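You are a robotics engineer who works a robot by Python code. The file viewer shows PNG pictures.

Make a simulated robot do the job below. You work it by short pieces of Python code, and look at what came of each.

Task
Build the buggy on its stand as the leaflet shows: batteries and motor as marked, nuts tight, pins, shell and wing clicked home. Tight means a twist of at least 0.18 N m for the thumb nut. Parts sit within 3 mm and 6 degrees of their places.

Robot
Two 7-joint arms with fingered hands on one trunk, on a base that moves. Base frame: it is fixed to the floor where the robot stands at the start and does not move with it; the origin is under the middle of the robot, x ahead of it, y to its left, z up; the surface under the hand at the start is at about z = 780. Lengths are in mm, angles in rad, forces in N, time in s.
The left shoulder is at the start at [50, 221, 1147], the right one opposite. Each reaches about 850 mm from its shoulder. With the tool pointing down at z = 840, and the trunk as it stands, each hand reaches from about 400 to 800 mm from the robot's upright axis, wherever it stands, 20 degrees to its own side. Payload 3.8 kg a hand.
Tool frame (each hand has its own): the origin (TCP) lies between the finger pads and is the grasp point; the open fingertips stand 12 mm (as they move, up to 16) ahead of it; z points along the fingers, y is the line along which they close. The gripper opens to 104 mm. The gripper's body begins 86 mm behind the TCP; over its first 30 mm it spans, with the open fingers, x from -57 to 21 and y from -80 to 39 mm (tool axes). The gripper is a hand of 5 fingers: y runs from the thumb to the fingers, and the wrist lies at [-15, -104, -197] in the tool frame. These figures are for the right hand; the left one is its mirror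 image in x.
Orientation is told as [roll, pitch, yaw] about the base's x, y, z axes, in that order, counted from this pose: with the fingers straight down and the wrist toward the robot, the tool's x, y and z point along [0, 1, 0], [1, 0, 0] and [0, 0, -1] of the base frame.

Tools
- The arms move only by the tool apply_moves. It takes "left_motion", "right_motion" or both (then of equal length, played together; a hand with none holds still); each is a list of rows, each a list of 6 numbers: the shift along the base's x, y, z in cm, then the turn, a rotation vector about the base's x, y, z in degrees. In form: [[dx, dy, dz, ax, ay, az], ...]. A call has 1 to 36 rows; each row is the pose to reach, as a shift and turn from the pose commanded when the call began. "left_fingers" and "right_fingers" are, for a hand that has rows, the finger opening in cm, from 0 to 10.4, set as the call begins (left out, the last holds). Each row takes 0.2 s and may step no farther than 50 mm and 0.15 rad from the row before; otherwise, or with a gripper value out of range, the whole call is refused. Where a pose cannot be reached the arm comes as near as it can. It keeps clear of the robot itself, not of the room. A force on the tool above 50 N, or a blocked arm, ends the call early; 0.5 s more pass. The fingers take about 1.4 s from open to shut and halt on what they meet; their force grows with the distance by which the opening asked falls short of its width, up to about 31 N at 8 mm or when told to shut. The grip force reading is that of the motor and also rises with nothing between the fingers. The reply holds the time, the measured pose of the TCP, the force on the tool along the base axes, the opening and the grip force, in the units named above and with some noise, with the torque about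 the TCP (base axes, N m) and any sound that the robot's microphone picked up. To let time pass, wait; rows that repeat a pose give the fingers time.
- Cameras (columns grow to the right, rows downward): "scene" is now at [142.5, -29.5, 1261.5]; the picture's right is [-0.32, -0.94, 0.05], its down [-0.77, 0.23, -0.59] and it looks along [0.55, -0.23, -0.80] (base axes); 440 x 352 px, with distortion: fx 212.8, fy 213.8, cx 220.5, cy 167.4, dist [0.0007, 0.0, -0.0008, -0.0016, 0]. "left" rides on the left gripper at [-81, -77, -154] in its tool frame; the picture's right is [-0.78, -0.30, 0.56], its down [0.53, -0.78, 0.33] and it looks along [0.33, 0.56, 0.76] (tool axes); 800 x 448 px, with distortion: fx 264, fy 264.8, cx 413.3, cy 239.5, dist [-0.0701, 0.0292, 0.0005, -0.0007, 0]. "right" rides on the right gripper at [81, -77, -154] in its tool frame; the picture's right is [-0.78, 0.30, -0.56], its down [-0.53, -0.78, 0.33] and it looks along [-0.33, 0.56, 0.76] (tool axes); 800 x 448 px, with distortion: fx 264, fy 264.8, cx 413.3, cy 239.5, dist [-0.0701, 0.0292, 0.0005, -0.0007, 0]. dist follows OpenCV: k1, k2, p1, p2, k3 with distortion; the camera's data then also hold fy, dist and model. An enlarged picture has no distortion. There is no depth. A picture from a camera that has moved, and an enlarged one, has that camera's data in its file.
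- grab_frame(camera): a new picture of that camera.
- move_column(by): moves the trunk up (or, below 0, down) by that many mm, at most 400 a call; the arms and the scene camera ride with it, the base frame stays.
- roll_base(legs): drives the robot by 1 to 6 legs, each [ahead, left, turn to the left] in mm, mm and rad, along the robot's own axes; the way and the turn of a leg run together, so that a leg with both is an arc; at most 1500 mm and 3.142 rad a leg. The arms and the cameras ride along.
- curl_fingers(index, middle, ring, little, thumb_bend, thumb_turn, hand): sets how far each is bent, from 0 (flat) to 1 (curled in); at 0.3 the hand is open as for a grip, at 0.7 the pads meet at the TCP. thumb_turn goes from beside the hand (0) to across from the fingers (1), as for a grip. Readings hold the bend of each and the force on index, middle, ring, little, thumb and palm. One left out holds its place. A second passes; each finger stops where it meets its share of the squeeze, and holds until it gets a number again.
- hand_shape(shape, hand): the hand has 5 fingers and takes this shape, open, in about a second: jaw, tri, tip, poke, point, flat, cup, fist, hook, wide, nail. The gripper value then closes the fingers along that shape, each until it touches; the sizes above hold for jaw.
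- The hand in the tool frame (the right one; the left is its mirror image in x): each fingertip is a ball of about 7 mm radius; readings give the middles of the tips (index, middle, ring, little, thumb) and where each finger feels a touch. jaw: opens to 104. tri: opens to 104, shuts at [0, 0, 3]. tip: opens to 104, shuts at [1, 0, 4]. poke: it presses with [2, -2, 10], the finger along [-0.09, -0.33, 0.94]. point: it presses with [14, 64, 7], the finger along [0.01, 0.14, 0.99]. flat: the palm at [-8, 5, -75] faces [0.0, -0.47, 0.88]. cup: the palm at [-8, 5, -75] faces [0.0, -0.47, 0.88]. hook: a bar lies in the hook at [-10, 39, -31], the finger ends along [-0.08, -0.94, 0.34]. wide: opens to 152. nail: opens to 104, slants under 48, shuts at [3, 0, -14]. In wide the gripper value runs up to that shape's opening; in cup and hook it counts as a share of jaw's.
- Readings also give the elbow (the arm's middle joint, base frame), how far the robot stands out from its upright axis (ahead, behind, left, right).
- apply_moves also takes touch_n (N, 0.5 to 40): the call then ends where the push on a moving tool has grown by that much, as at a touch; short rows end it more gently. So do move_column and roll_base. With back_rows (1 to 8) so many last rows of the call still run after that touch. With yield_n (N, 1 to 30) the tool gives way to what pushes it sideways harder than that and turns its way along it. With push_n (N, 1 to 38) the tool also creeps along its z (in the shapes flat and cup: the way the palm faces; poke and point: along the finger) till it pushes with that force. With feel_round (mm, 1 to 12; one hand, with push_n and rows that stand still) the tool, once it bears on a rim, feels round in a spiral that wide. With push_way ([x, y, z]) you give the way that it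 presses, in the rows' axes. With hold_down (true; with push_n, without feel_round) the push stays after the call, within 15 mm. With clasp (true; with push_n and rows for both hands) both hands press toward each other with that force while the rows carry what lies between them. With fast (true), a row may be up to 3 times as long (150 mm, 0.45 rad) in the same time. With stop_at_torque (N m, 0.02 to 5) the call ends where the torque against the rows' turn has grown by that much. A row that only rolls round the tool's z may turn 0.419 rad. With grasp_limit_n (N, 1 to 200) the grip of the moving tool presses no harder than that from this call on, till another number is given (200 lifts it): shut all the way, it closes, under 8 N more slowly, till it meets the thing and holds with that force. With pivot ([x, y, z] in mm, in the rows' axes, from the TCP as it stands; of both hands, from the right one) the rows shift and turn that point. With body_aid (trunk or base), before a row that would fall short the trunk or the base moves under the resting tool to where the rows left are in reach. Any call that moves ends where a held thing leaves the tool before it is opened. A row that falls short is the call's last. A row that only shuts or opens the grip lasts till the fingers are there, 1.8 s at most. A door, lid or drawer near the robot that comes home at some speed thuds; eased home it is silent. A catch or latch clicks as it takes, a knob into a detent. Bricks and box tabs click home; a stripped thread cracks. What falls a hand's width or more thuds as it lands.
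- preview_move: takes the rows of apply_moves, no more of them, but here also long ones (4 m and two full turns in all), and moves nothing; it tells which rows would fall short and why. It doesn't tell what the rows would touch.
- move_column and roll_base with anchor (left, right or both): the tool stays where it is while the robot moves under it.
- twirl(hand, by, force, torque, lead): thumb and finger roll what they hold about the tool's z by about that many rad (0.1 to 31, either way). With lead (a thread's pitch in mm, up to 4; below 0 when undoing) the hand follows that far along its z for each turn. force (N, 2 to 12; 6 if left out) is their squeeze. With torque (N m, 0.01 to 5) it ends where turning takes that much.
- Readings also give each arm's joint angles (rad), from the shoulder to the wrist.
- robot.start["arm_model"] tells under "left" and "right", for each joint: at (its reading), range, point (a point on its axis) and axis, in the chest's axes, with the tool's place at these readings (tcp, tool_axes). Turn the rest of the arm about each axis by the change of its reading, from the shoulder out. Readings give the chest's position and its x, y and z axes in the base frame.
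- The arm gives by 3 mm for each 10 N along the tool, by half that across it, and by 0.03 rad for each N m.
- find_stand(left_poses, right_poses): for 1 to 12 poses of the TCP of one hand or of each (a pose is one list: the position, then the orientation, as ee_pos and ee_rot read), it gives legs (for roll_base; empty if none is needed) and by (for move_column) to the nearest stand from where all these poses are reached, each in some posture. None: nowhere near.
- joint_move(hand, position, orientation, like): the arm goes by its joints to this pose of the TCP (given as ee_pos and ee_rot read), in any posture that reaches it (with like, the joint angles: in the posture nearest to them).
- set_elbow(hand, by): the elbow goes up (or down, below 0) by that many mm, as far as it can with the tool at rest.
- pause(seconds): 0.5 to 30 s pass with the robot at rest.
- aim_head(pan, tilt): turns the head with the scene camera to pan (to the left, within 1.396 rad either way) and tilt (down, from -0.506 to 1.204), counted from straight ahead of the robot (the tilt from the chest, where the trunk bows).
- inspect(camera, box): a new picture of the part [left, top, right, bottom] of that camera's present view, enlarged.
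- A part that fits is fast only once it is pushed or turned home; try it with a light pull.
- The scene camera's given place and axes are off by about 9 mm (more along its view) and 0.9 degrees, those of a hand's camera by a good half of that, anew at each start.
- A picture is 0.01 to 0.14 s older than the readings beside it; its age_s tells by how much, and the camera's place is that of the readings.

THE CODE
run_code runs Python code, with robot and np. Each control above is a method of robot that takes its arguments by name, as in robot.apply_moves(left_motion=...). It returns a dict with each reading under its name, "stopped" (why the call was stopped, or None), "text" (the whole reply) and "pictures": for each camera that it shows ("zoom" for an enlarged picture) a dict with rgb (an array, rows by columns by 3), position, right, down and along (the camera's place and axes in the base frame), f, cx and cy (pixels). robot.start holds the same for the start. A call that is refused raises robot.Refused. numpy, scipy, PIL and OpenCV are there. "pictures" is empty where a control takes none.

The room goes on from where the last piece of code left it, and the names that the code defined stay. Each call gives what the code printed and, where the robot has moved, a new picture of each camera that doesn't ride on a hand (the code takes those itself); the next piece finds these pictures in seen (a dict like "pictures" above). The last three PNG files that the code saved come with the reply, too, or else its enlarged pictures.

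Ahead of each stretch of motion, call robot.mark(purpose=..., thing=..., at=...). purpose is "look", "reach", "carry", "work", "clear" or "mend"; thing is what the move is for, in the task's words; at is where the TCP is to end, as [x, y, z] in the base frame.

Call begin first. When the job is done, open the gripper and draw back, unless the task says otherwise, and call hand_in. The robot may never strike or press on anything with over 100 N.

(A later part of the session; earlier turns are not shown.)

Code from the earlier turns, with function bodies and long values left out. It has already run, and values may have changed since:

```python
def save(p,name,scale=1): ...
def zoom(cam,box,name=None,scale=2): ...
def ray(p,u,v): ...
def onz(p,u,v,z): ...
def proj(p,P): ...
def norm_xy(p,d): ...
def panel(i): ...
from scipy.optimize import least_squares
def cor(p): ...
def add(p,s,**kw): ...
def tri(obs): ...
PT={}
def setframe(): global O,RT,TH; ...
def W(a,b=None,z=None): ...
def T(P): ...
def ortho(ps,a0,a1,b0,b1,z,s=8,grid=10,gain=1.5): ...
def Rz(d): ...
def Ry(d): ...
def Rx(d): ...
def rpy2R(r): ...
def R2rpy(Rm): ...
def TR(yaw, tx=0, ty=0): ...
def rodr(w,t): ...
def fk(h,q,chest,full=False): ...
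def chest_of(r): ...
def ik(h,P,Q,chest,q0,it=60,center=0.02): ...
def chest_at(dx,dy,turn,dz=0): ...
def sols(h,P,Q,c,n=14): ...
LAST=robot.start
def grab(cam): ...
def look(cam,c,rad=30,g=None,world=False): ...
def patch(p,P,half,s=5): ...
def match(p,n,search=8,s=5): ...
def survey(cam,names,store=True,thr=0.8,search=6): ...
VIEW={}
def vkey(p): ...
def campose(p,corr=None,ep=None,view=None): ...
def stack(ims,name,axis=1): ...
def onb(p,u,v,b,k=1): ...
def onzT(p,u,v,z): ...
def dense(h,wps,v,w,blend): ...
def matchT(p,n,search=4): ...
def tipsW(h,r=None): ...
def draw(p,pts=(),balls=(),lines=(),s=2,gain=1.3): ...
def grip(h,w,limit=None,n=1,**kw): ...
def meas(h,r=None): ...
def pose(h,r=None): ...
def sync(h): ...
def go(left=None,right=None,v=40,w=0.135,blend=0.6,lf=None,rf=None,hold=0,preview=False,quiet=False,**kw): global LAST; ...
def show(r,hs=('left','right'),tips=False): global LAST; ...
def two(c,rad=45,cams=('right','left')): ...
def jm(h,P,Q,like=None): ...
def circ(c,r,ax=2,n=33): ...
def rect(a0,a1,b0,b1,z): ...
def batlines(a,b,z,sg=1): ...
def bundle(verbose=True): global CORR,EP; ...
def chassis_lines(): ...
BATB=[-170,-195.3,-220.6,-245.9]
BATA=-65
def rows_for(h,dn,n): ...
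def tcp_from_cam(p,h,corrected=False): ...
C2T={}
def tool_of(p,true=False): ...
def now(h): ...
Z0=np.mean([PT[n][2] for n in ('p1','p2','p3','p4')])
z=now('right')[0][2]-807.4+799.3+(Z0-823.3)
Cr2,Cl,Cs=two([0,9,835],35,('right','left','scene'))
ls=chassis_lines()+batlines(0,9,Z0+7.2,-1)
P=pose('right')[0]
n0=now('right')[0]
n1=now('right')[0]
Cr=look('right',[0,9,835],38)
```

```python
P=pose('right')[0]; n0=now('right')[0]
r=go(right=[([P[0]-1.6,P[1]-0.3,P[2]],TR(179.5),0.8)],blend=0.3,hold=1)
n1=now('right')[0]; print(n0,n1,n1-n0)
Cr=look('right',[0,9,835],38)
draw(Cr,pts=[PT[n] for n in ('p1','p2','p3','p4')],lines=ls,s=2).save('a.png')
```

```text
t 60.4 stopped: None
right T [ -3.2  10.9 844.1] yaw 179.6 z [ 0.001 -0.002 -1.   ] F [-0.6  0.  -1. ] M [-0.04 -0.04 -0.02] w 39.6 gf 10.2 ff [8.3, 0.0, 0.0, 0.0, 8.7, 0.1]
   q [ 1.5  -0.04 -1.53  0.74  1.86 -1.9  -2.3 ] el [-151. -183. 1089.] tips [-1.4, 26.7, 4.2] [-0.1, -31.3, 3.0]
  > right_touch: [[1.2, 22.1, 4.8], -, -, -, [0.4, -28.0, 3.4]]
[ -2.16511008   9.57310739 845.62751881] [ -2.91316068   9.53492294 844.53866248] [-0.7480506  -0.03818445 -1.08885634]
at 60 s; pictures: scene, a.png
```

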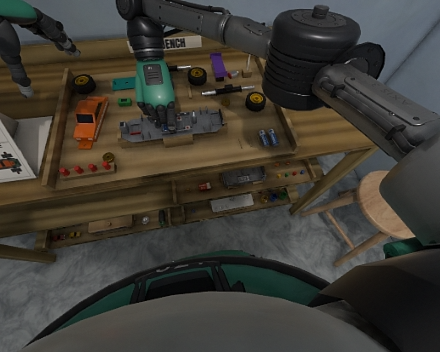

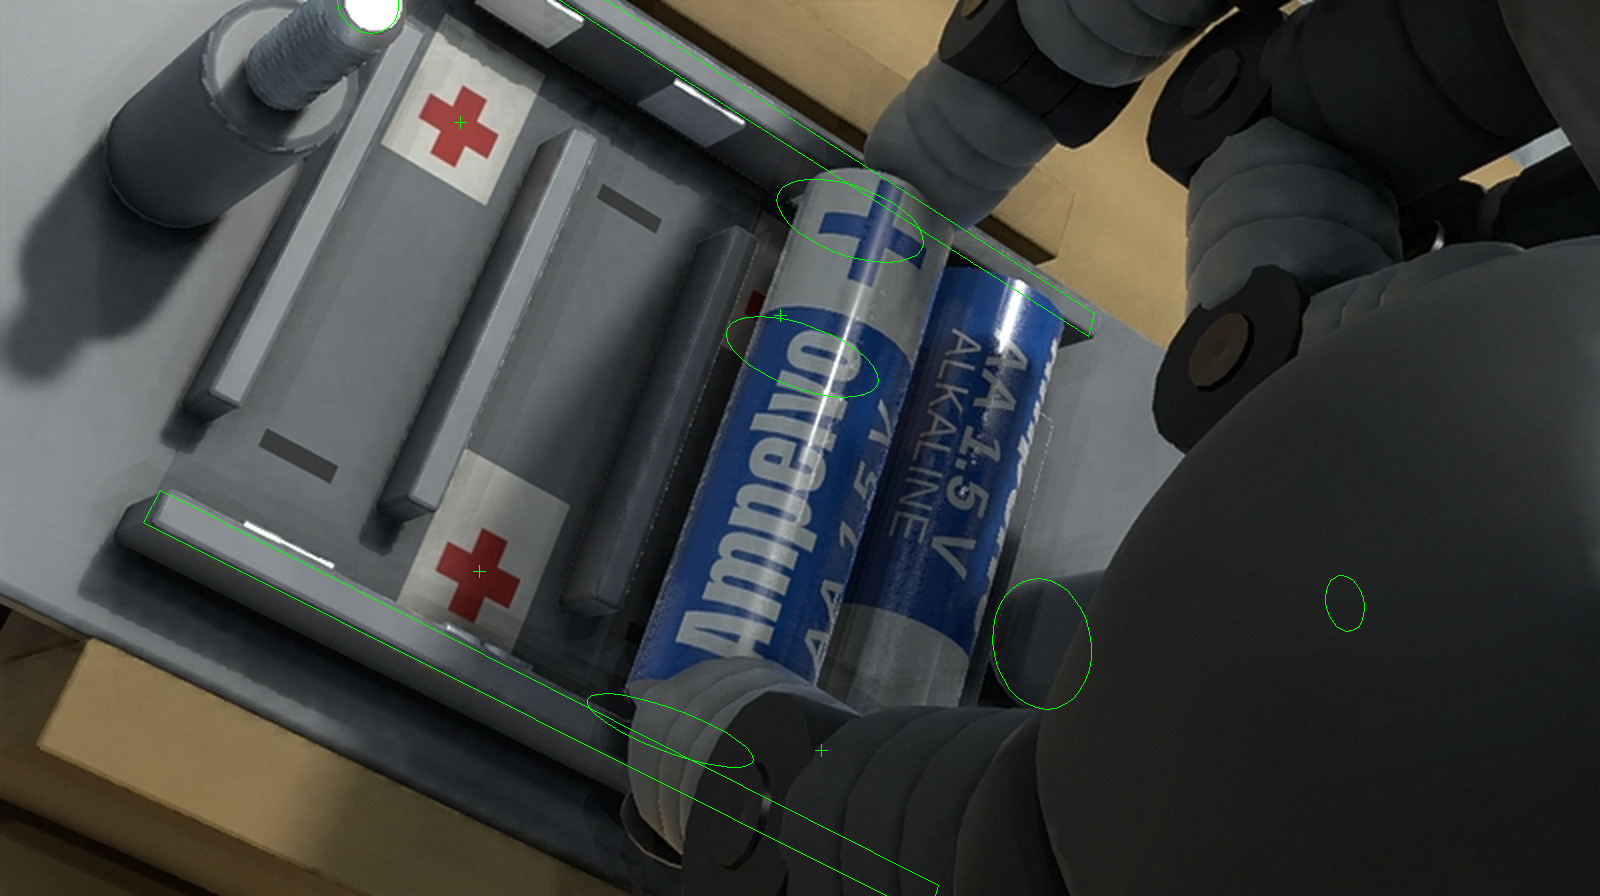

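```python
P=pose('right')[0]
r=go(right=[([P[0],P[1],839.5],TR(179.5),2.5)],touch_n=3.5,blend=0.3)
robot.mark(purpose='clear',thing='second battery',at=list(W(0,9,846).round()))
r=grip('right',60)
Cr=look('right',[0,9,835],38)
draw(Cr,pts=[PT[n] for n in ('p1','p2','p3','p4')],lines=ls,s=2).save('a.png')
```

```text
t 61.8 stopped: stopped in row 4 (right hand): the force on the tool changed by as much as was asked; the commanded pose now lies on the row's line, as far along as the tool got
right T [ -3.7   8.8 844.5] yaw 179.5 z [-0.001 -0.003 -1.   ] F [-0.2  0.   1.4] M [-0.    0.01  0.01] w 39.5 gf 10.6 ff [10.6, 0.0, 0.0, 0.0, 9.1, 0.0]
   q [ 1.5  -0.05 -1.53  0.73  1.86 -1.9  -2.31] el [-151. -183. 1089.] tips [-1.4, 26.7, 4.2] [-0.1, -31.3, 3.0]
  > right_touch: [[0.4, 21.9, 5.8], -, -, -, [0.4, -29.8, 2.4]]
  > stopped in row 4 (right hand): the force on the tool changed by as much as was asked; the commanded pose now lies on the row's line, as far along as the tool got
t 63.3 stopped: None
right T [ -3.4   8.8 844.1] yaw 179.5 z [ 0.001 -0.003 -1.   ] F [ 0.3 -0.4  1.2] M [0.04 0.   0.01] w 61.4 gf 0.1 ff [0.0, 0.0, 0.1, 0.0, 0.1, 0.0]
   q [ 1.5  -0.04 -1.53  0.73  1.86 -1.9  -2.31] el [-151. -183. 1089.] tips [0.3, 37.5, 3.9] [0.5, -37.3, 2.5]
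at 63 s; pictures: scene, a.png
```

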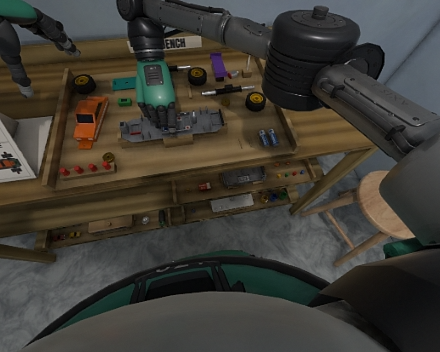

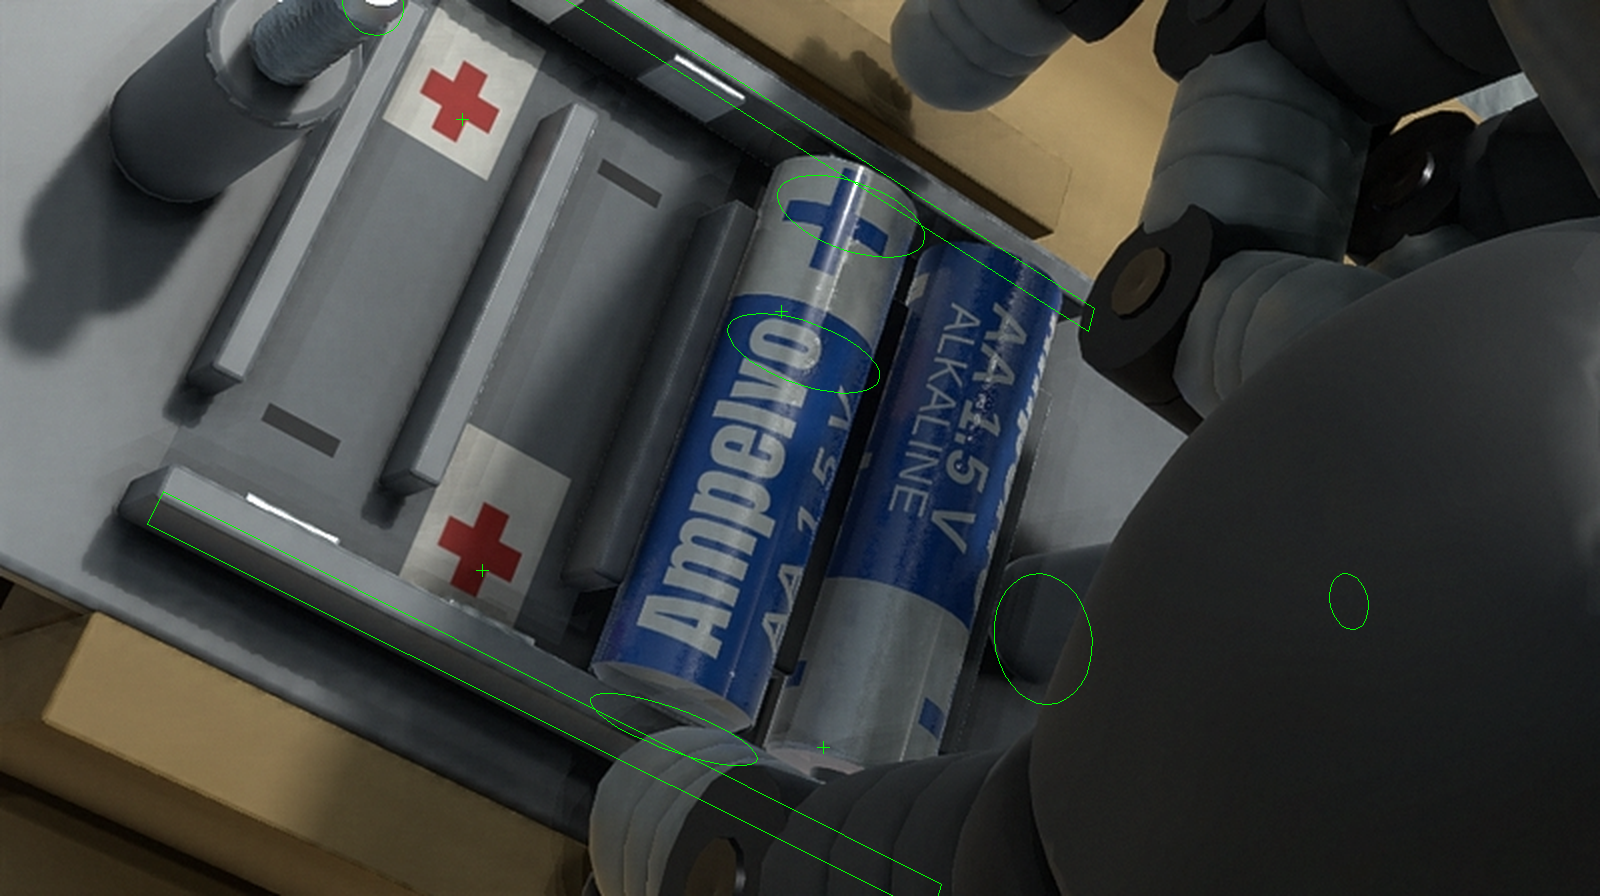

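```python
def refine(cam,names,extra=(),g=None,search=5,thr=0.8,verbose=True):
    # fit this view's small pose error to known marks
    g=g or grab(cam); obs=list(extra)
    for n in names:
        p=look(cam,PT[n],18,g,world=True)
        if p is None: continue
        d,mx,uv=match(p,n,search)
        if mx>thr: obs.append((p,PT[n],uv[0],uv[1],n))
    k=vkey(g)
    if not obs: print('no marks'); return g
    sig=np.array([1,1,1,.002,.002,.002])
    def res(x):
        o,Rm=campose(g,view={k:x}); out=[]
        for p,X,u,v,_ in obs:
            c=Rm.T@(X-o); out+=[(c[0]-(u-p['cx'])/p['f']*c[2])/.2,(c[1]-(v-p['cy'])/p['f']*c[2])/.2]
        return np.r_[out,x/sig]
    s=least_squares(res,np.zeros(6),loss='soft_l1',f_scale=1.5,x_scale=sig); VIEW[k]=s.x
    if verbose: print(cam,'marks',[o[4] for o in obs],'corr',s.x[:3].round(2),(s.x[3:]*1e3).round(1),'res',(np.abs(s.fun[:-6]).max()*.2).round(2), 'true tcp' if cam!='scene' else '',T(tool_of(g,True)[0]).round(1) if cam!='scene' else '')
    return g
robot.mark(purpose='reach',thing='third battery',at=list(W(BATA,BATB[2],805).round()))
P=pose('right')[0]; Y=TR(179.5)
r=go(right=[([P[0],P[1],885],Y,25),([-20,-50,895],Y),([BATA,-210,875],Y),([BATA,BATB[2],835],Y,25),([BATA,BATB[2],805],Y,12)],rf=62,hold=1)
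print(now('right')[0])
g=refine('right',['w3','p4'])
Cr=look('right',[BATA,BATB[2],803],45,g)
tp=tool_of(Cr,True)[0]+np.array(LAST['right_fingertips'])@tool_of(Cr,True)[1].T
draw(Cr,balls=[(tp[0],7),(tp[4],7)],lines=batlines(BATA,BATB[2],798.8)+batlines(BATA,BATB[3],798.8),s=1.8).save('a.png')
```

```text
t 66.5 stopped: None
right T [ -65.3 -218.2  804.3] yaw 179.6 z [-0.007  0.008 -1.   ] F [-0.6 -1.   1.1] M [-0.   -0.09 -0.03] w 62.6 gf 0.0 ff [0.1, 0.1, 0.1, 0.1, 1.3, 0.1]
   q [ 1.49  0.74 -1.69  1.48  1.88 -1.77 -2.4 ] el [-206. -400. 1094.] tips [0.0, 38.1, 4.3] [0.7, -39.6, 3.5]
  > right_touch: [-, -, -, -, [4.1, -44.6, 11.8]]
[ -64.8773189  -220.28665524  803.10273897]
no marks
at 66 s; pictures: scene, a.png
```

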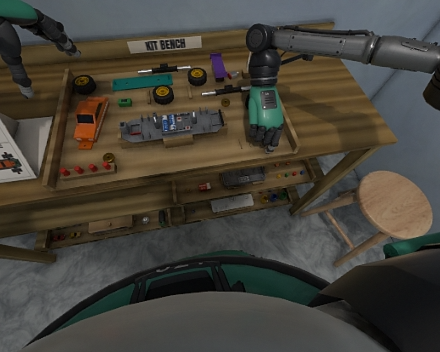

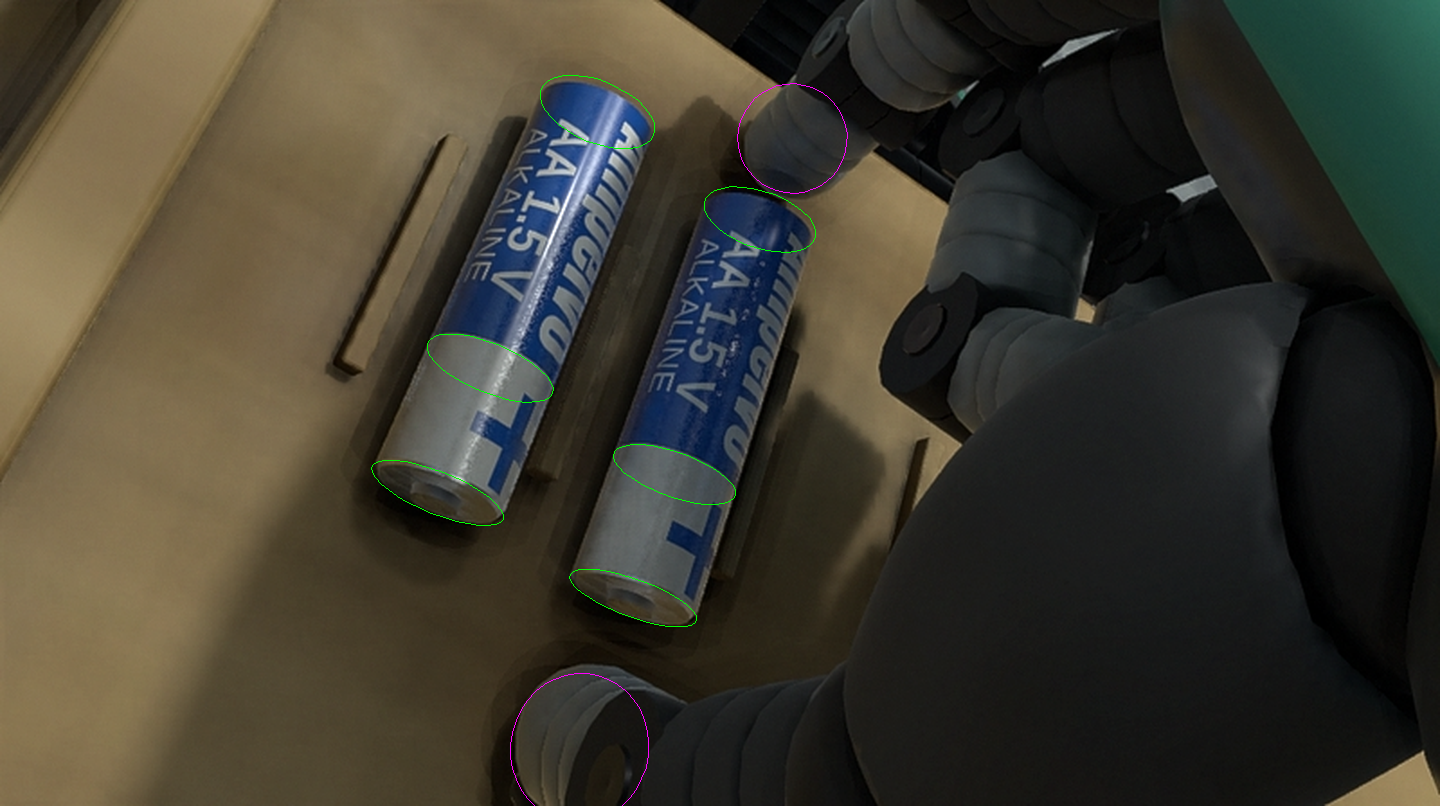

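```python
ZM=791.4
P=pose('right')[0]
r=go(right=[(P+[0,0,1.3],Y,1.5)],rf=0,grasp_limit_n=10,hold=4,blend=0.3)
zp=now('right')[0][2]; print(now('right')[0])
Cg=look('right',[BATA,BATB[2],803],45)
robot.mark(purpose='carry',thing='third battery',at=list(W(-1,-9,844).round()))
r=go(right=[([BATA,BATB[2],870],Y,25),([-45,-110,895],Y),([-2,-15,895],Y),([-2,-9,880],Y,25),([-2,-9,852],Y,15)])
g=refine('right',['p3','p4','m4','w3'])
Cr=look('right',[0,-9,840],44,g); z=T(tool_of(Cr,True)[0])[2]-zp+ZM+7.2
ls=chassis_lines()+batlines(0,-9,z,1)
draw(Cr,pts=[PT[n] for n in ('p1','p2','p3','p4')],lines=ls,s=2).save('a.png')
```

```text
t 68.5 stopped: None
right T [ -66.6 -219.8  805.3] yaw 179.6 z [-0.007  0.01  -1.   ] F [-0.5  0.6 -1. ] M [-0.01  0.03 -0.03] w 43.9 gf 10.5 ff [10.1, 0.0, 0.0, 0.0, 10.0, 0.1]
   q [ 1.5   0.75 -1.69  1.48  1.88 -1.77 -2.4 ] el [-206. -400. 1094.] tips [0.6, 27.3, 4.2] [0.3, -33.7, 3.7]
  > right_touch: [[0.5, 21.6, 3.8], -, -, -, [0.3, -27.9, 3.2]]
[ -65.66792612 -220.59928488  804.39712778]
t 71.6 stopped: None
right T [ -1.3  -6.9 850.8] yaw 179.6 z [-0.007  0.008 -1.   ] F [ 0.7  0.1 -0.6] M [-0.04  0.01 -0.01] w 43.9 gf 10.5 ff [9.7, 0.0, 0.0, 0.0, 9.9, 0.0]
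   q [ 1.56  0.02 -1.64  0.8   1.98 -1.87 -2.32] el [-147. -203. 1101.] tips [0.7, 26.1, 3.7] [0.3, -33.7, 3.7]
  > right_touch: [[0.2, 22.2, 3.6], -, -, -, [0.0, -27.8, 2.8]]
right marks ['p4'] corr [ 0.93 -0.83  0.19] [ 0.6  0.7 -0. ] res 0.03 true tcp [ -1.3  -7.7 849.4]
at 72 s; pictures: scene, a.png
```

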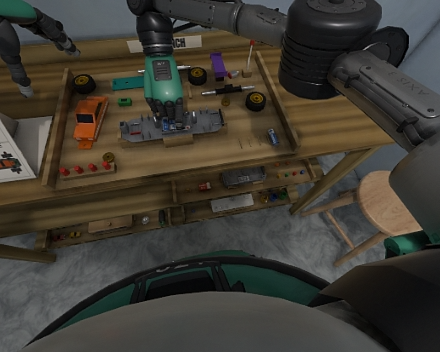

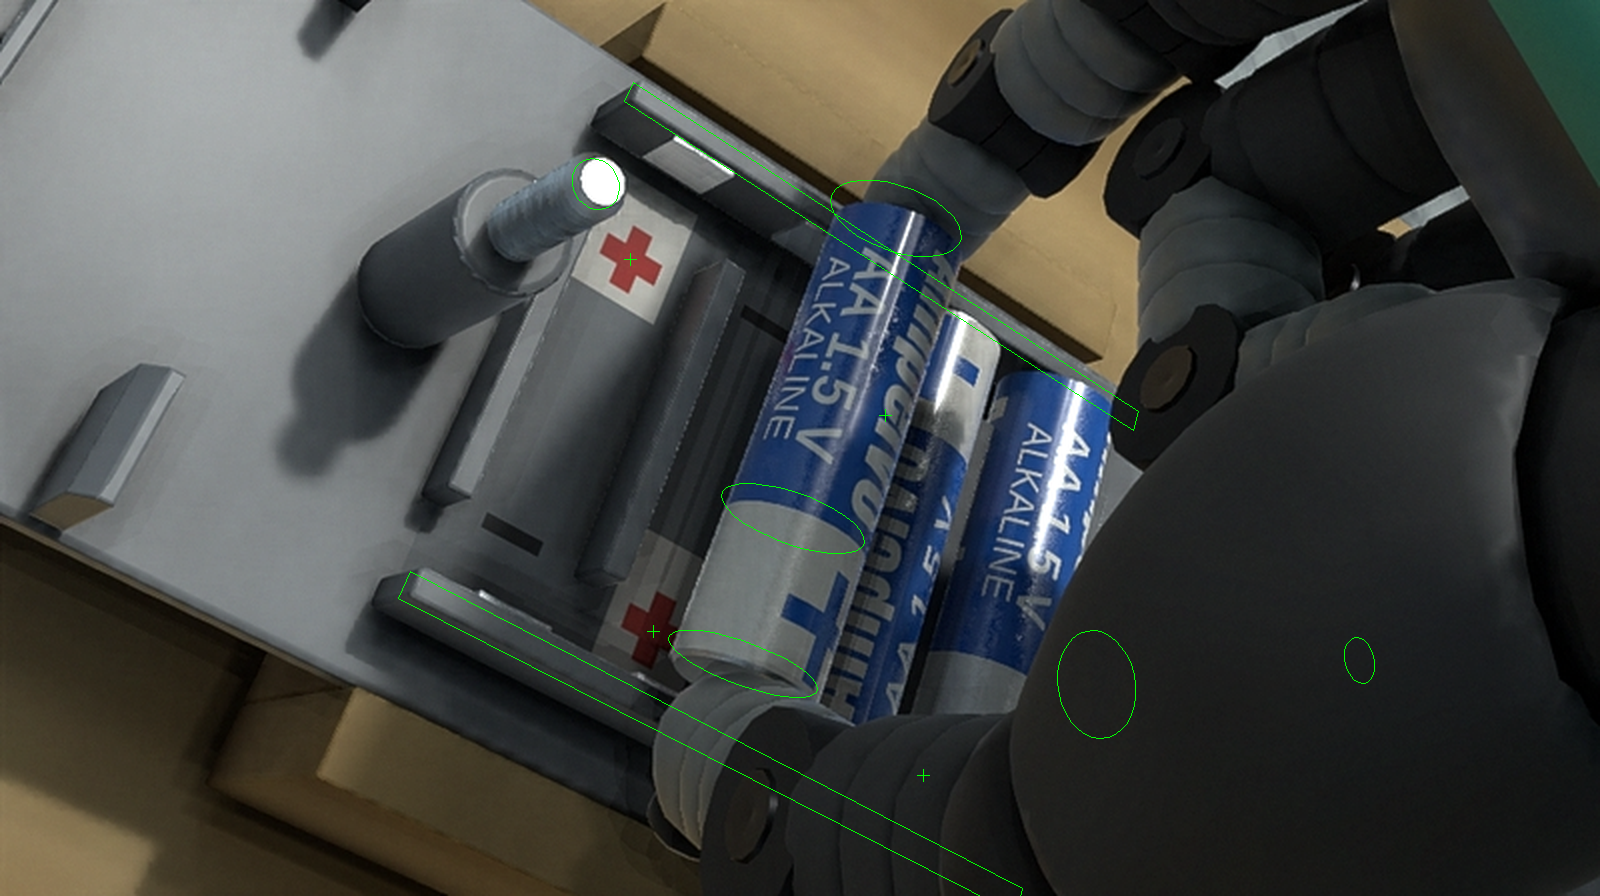

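```python
P=pose('right')[0]+[-1.7,-0.8,0]
r=go(right=[([P[0],P[1],849.5],Y,2.2),([P[0],P[1],838],Y,3)],touch_n=3,blend=0.4)
g=refine('right',['p4','m4'])
Cr=look('right',[0,-9,835],40,g); z=T(tool_of(Cr,True)[0])[2]-zp+ZM+7.2
ls=chassis_lines()+batlines(0,-9,z,1)
draw(Cr,pts=[PT[n] for n in ('p1','p2','p3','p4')],lines=ls,s=2).save('a.png')
```

```text
t 73.3 stopped: stopped in row 6 (right hand): the force on the tool changed by as much as was asked; the commanded pose now lies on the row's line, as far along as the tool got
right T [ -3.6  -8.1 843.7] yaw 179.6 z [-0.007  0.009 -1.   ] F [-0.3 -0.4  0.5] M [-0.   -0.02  0.01] w 44.2 gf 10.0 ff [10.7, 0.0, 0.0, 0.0, 10.2, 0.0]
   q [ 1.54  0.03 -1.64  0.82  1.97 -1.86 -2.32] el [-146. -203. 1095.] tips [0.7, 26.1, 3.7] [0.3, -33.7, 3.7]
  > right_touch: [[-0.1, 22.1, 3.8], -, -, -, [0.1, -29.0, 3.3]]
  > stopped in row 6 (right hand): the force on the tool changed by as much as was asked; the commanded pose now lies on the row's line, as far along as the tool got
right marks ['p4'] corr [-0.15 -0.38  0.03] [ 0.3 -0.1  0. ] res 0.01 true tcp [ -3.7  -9.1 842.8]
at 73 s; pictures: scene, a.png
```

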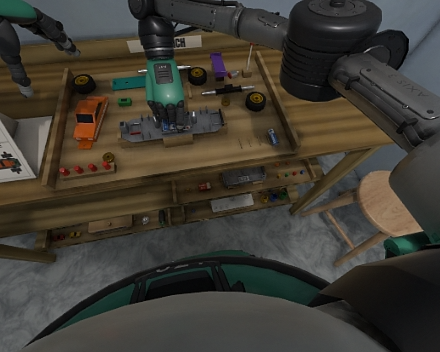

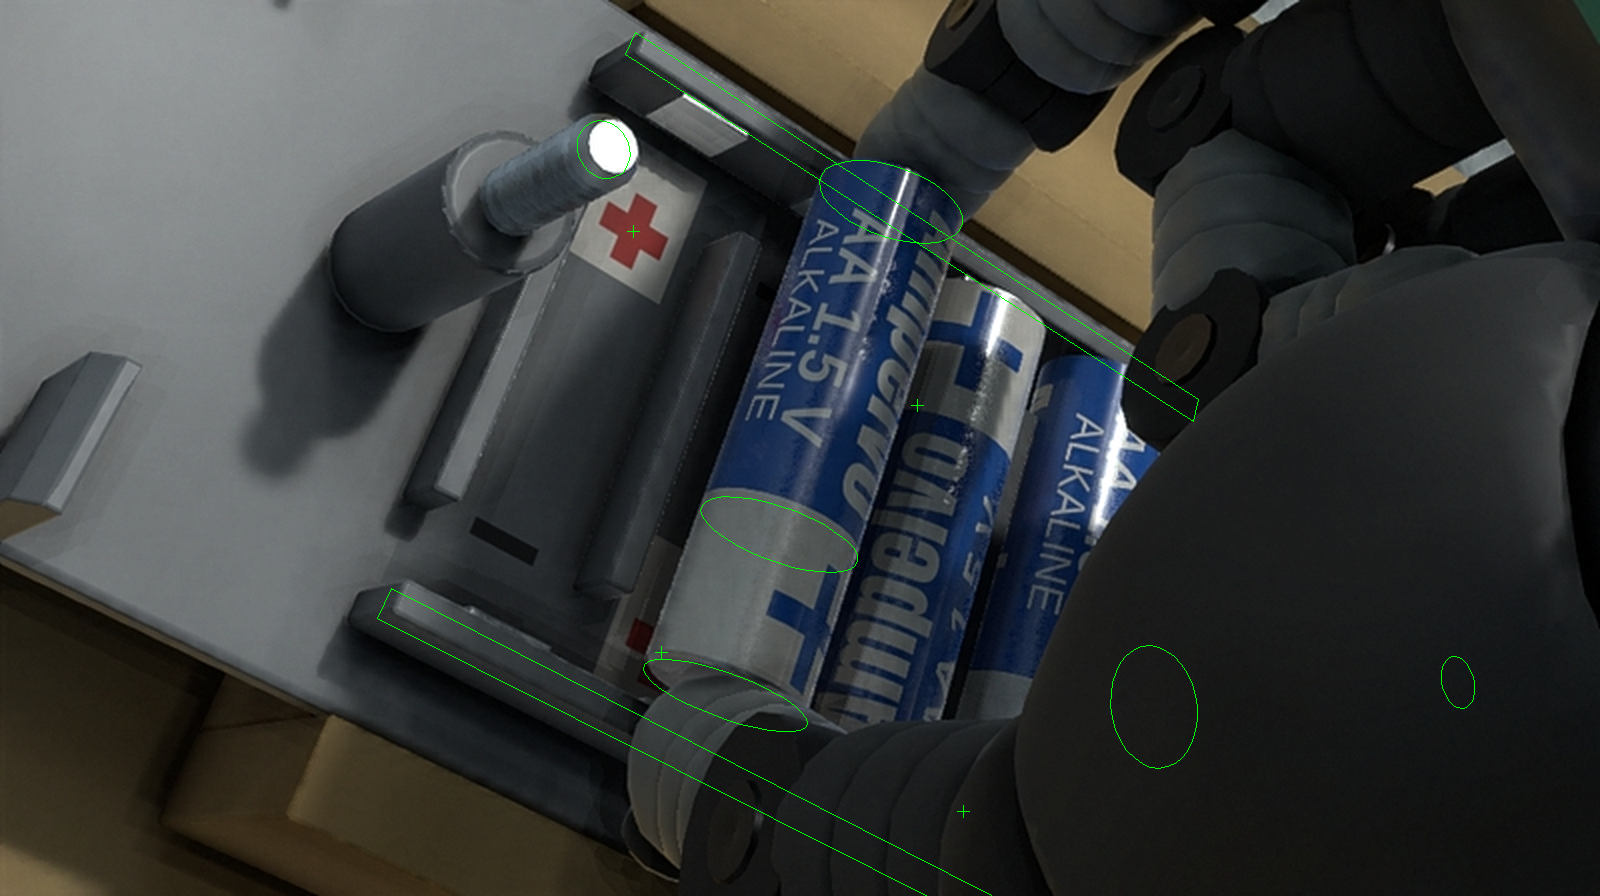

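```python
robot.mark(purpose='clear',thing='third battery',at=list(W(0,-9,846).round()))
r=grip('right',60)
Cr=look('right',[0,-9,835],40)
im1=draw(Cr,lines=chassis_lines()+batlines(0,-9,Z0+7.2,1),s=1.5); im1.save('a.png')
```

```text
t 74.8 stopped: None
right T [ -3.6  -8.1 843.4] yaw 179.7 z [-0.004  0.009 -1.   ] F [ 0.7  0.  -0.8] M [ 0.03 -0.01 -0.03] w 60.2 gf 0.1 ff [0.0, 0.1, 0.0, 0.0, 0.1, 0.0]
   q [ 1.54  0.03 -1.64  0.82  1.97 -1.86 -2.32] el [-145. -204. 1098.] tips [0.0, 36.5, 5.1] [-0.3, -38.3, 3.3]
at 75 s; pictures: scene, a.png
```

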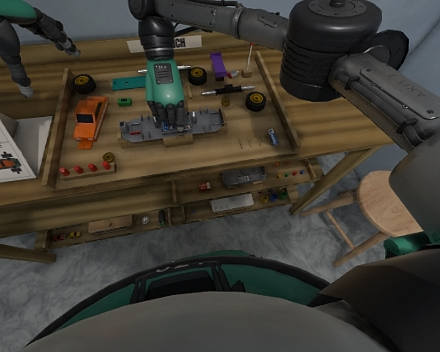

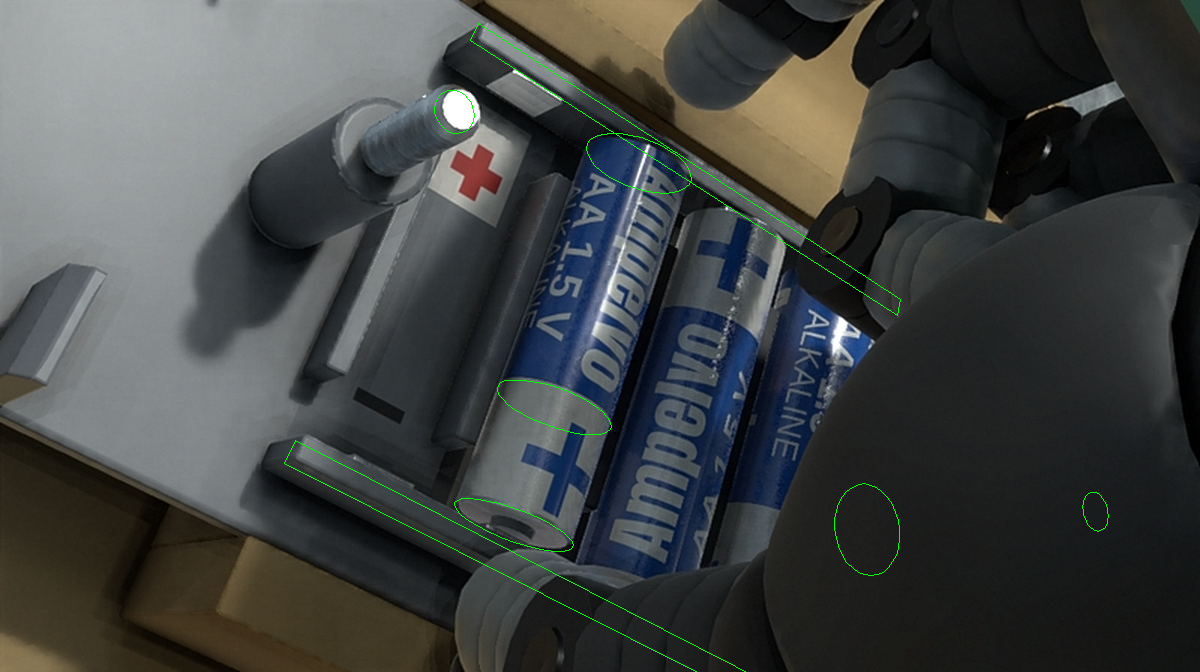

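```python
import re
def touches(h,r=None):
    r=r or LAST
    m=re.search(h+r'_touch: (.*)',r['text'])
    if not m: return None
    return eval(re.sub(r'(?<=[\[ ])-(?=[,\]])','None',m.group(1)))
robot.mark(purpose='reach',thing='fourth battery',at=list(W(BATA,BATB[3],806).round()))
P=pose('right')[0]
r=go(right=[([P[0],P[1],885],Y,25),([-20,-60,895],Y),([BATA,-235,880],Y),([BATA-0.5,BATB[3],845],Y,25),([BATA-0.5,BATB[3],806],Y,12)],rf=62,hold=1)
print(now('right')[0])
r=grip('right',0,10); zp=now('right')[0][2]; tc=touches('right'); yc=(tc[0][1]+tc[4][1])/2; print(zp,yc)
path=[([BATA,BATB[3],875],TR(175),25),([-45,-130,900],TR(80)),([-yc,-35,897],TR(2)),([-yc,-27,880],TR(0),25),([-yc,-27,851],TR(0),15)]
robot.mark(purpose='carry',thing='fourth battery',at=list(W(-yc,-27,844).round()))
r=go(right=path)
g=refine('right',['p4','m4','w2','dhL'])
Cr=look('right',[0,-27,840],44,g); z=T(tool_of(Cr,True)[0])[2]-zp+ZM+7.2
ls=chassis_lines()+batlines(0,-27,z,-1)
draw(Cr,pts=[PT[n] for n in ('p1','p2','p3','p4')],lines=ls,s=2).save('a.png')
```

```text
t 78.2 stopped: None
right T [ -65.9 -245.7  804.7] yaw 179.1 z [ 0.002 -0.002 -1.   ] F [-0.  -0.2 -0.5] M [0.01 0.07 0.02] w 61.0 gf 0.0 ff [0.0, 0.0, 0.0, 0.1, 0.0, 0.1]
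   q [ 1.5   0.8  -1.69  1.5   1.86 -1.78 -2.43] el [-220. -415. 1098.] tips [0.5, 38.5, 4.2] [-0.3, -38.3, 3.3]
[ -63.89739582 -246.23865265  806.11270476]
t 79.3 stopped: None
right T [ -65.8 -245.9  805. ] yaw 179.1 z [ 0.002 -0.002 -1.   ] F [-0.1  0.7  0. ] M [0.   0.02 0.01] w 46.0 gf 10.2 ff [6.1, 0.0, 0.0, 0.0, 6.1, 0.0]
   q [ 1.5   0.81 -1.69  1.5   1.86 -1.78 -2.43] el [-220. -415. 1098.] tips [-0.5, 28.8, 4.2] [-0.1, -32.1, 2.6]
  > right_touch: [[-0.3, 23.6, 4.1], -, -, -, [0.3, -25.5, 3.9]]
806.4552632232737 -0.9499999999999993
t 86.1 stopped: None
right T [  1.1 -27.  849.8] yaw -0.1 z [-0.002  0.001 -1.   ] F [ 0.5  0.4 -0.2] M [0.   0.03 0.02] w 43.4 gf 9.9 ff [10.2, 0.0, 0.1, 0.0, 9.8, 0.0]
   q [ 1.56  0.57 -1.72  1.97  0.71 -1.36  1.55] el [-180. -361. 1106.] tips [0.8, 27.9, 3.9] [-0.9, -32.0, 2.8]
  > right_touch: [[1.0, 23.2, 4.2], -, -, -, [-0.7, -27.4, 4.2]]
right marks ['w2'] corr [-0.02  0.32  0.09] [-0.4 -0.  -0. ] res 0.01 true tcp [  2.6 -26.8 849.2]
at 86 s; pictures: scene, a.png
```

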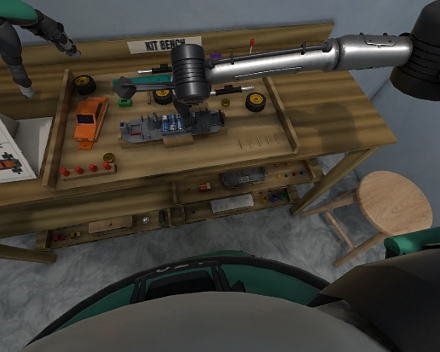

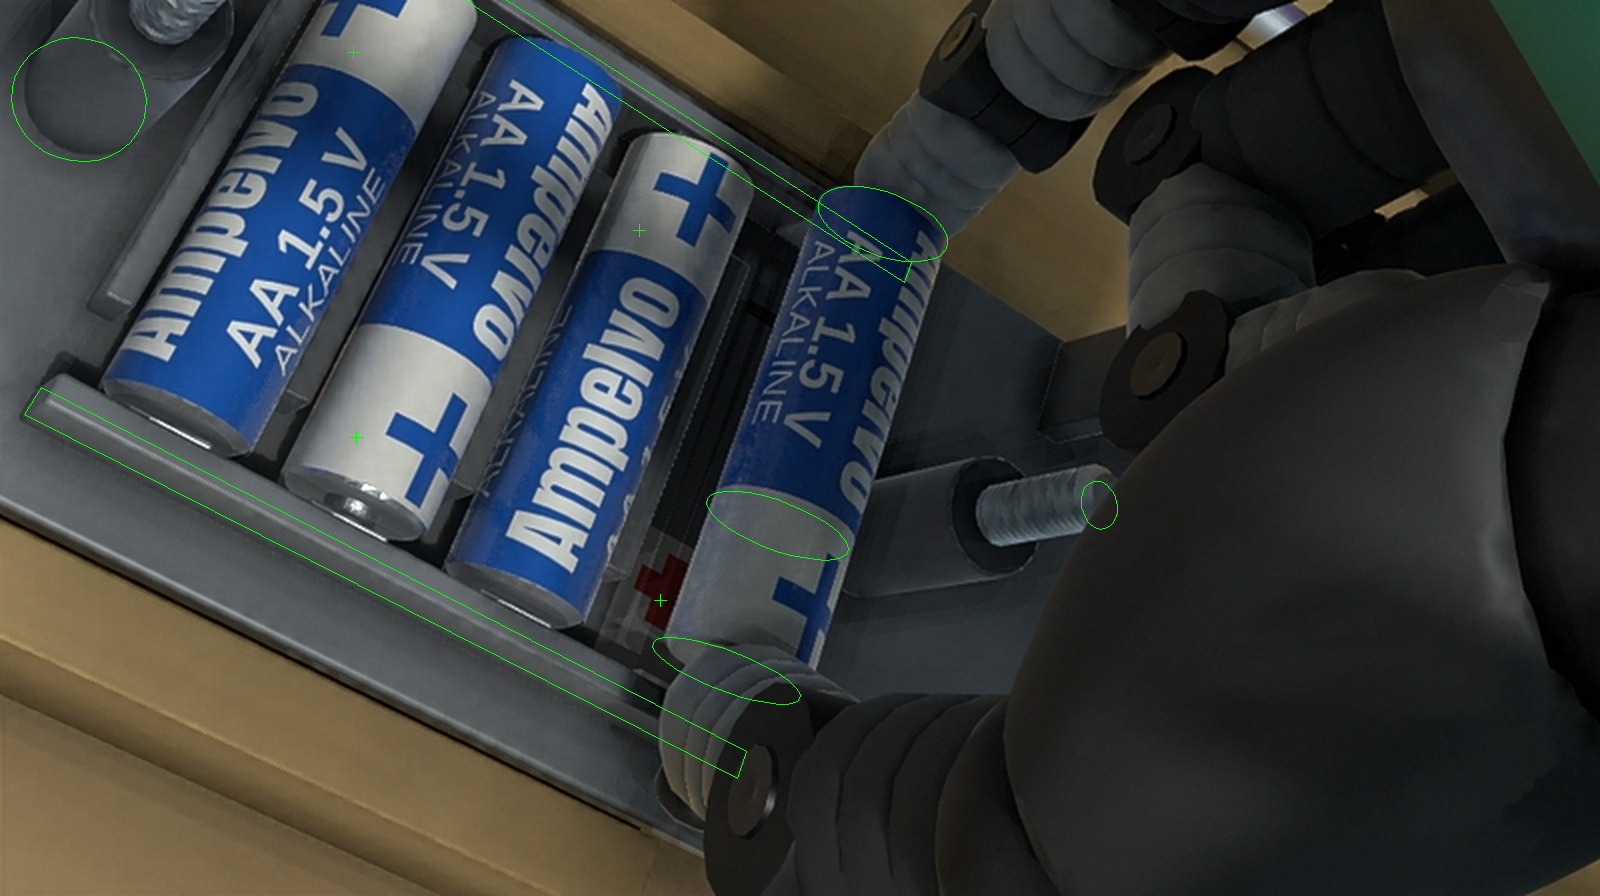

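```python
P=pose('right')[0]+[0.5,0.2,0]
r=go(right=[([P[0],P[1],848.5],TR(0),2.5),([P[0],P[1],838],TR(0),3)],touch_n=3,blend=0.4)
g=grab('right')
Cr=look('right',[0,-27,835],40,g); z=T(tool_of(Cr,True)[0])[2]-zp+ZM+7.2; print(T(tool_of(Cr,True)[0]),z-7.2)
ls=chassis_lines()+batlines(0,-27,z,-1)
draw(Cr,pts=[PT[n] for n in ('p1','p2','p3','p4')],lines=ls,s=2).save('a.png')
```

```text
t 87.9 stopped: stopped in row 6 (right hand): the force on the tool changed by as much as was asked; the commanded pose now lies on the row's line, as far along as the tool got
right T [  1.7 -25.7 844. ] yaw -0.1 z [ 0.     0.001 -1.   ] F [ 0.3 -0.6  2.4] M [ 0.03 -0.   -0.03] w 43.8 gf 10.1 ff [10.9, 0.1, 0.0, 0.1, 9.4, 0.0]
   q [ 1.55  0.56 -1.72  1.96  0.7  -1.35  1.55] el [-180. -358. 1101.] tips [-0.2, 26.6, 4.0] [-0.7, -31.3, 3.1]
  > right_touch: [[-0.1, 23.7, 4.7], -, -, -, [-0.1, -26.8, 3.6]]
  > stopped in row 6 (right hand): the force on the tool changed by as much as was asked; the commanded pose now lies on the row's line, as far along as the tool got
[  2.48504395 -26.55645048 844.06485836] 829.0095951382481
at 88 s; pictures: scene, a.png
```

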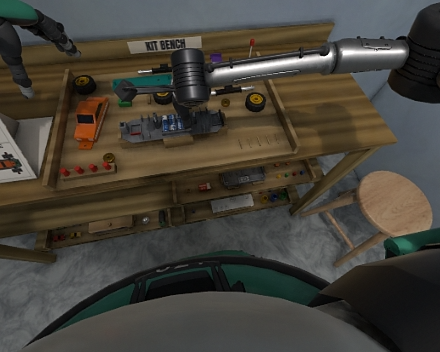

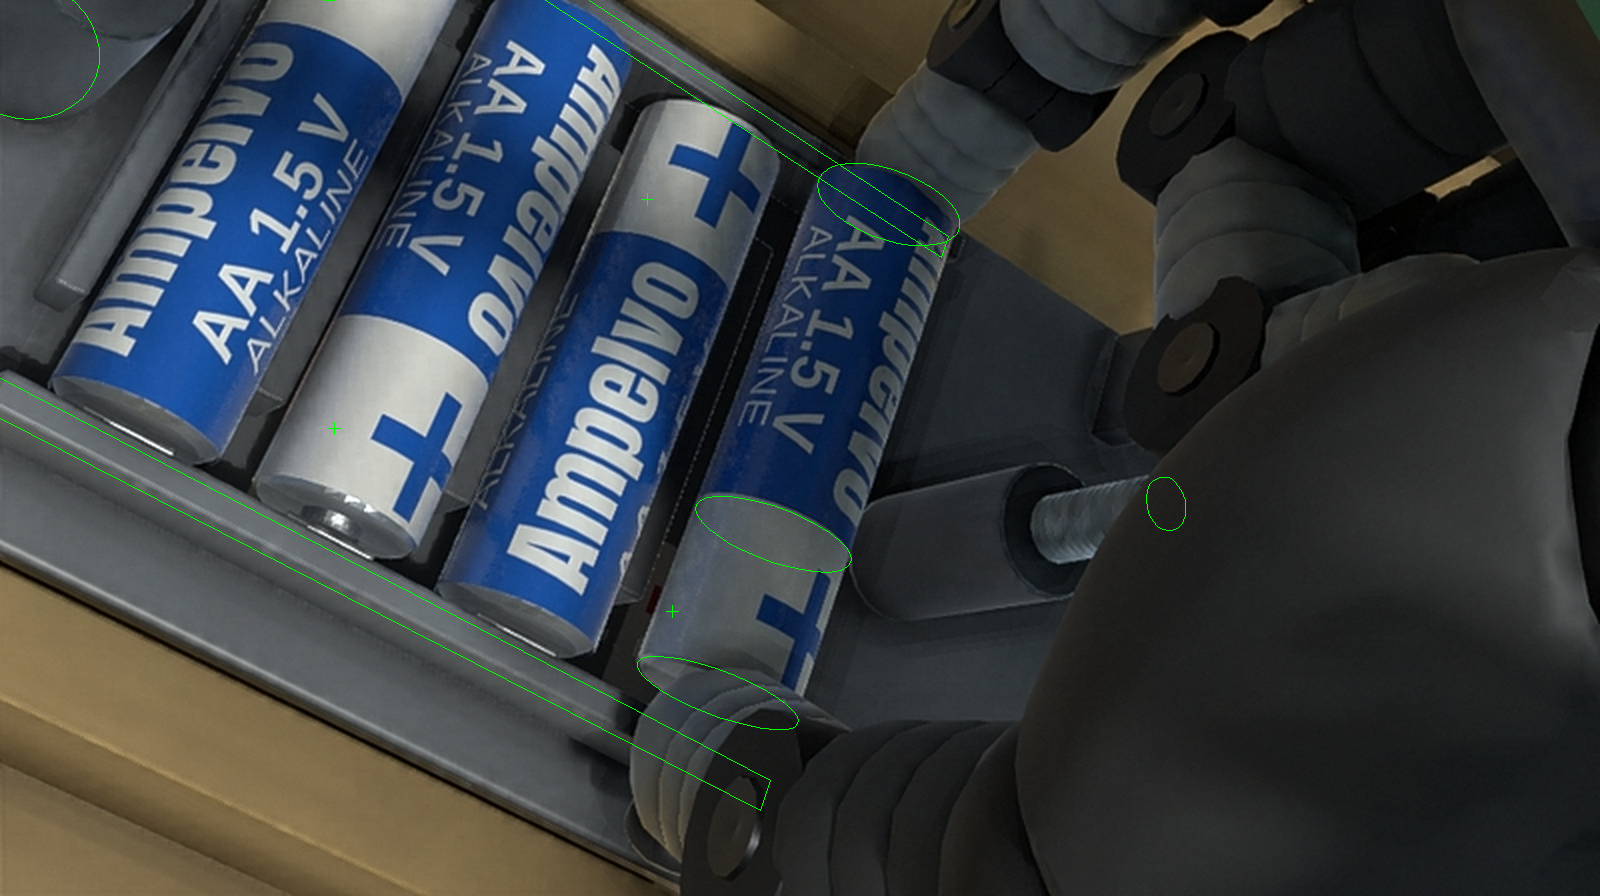

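```python
robot.mark(purpose='clear',thing='fourth battery',at=list(W(0,-27,846).round()))
r=grip('right',58)
Cr,Cl=two([0,-10,832],45)
ls=chassis_lines()+batlines(0,-27,Z0+7.2,-1)
stack([draw(p,lines=ls,s=1.6) for p in (Cr,Cl)],'a.png',0)
```

```text
t 89.4 stopped: None
right T [ -0.2 -27.4 843.7] yaw -0.1 z [-0.002  0.001 -1.   ] F [-0.5 -0.7 -0.4] M [-0.06  0.   -0.01] w 58.8 gf 0.1 ff [0.0, 0.1, 0.0, 0.0, 0.1, 0.0]
   q [ 1.55  0.57 -1.72  1.97  0.7  -1.35  1.55] el [-181. -359. 1103.] tips [-0.3, 36.1, 4.0] [-1.2, -37.2, 3.1]
at 89 s; pictures: scene, a.png
```

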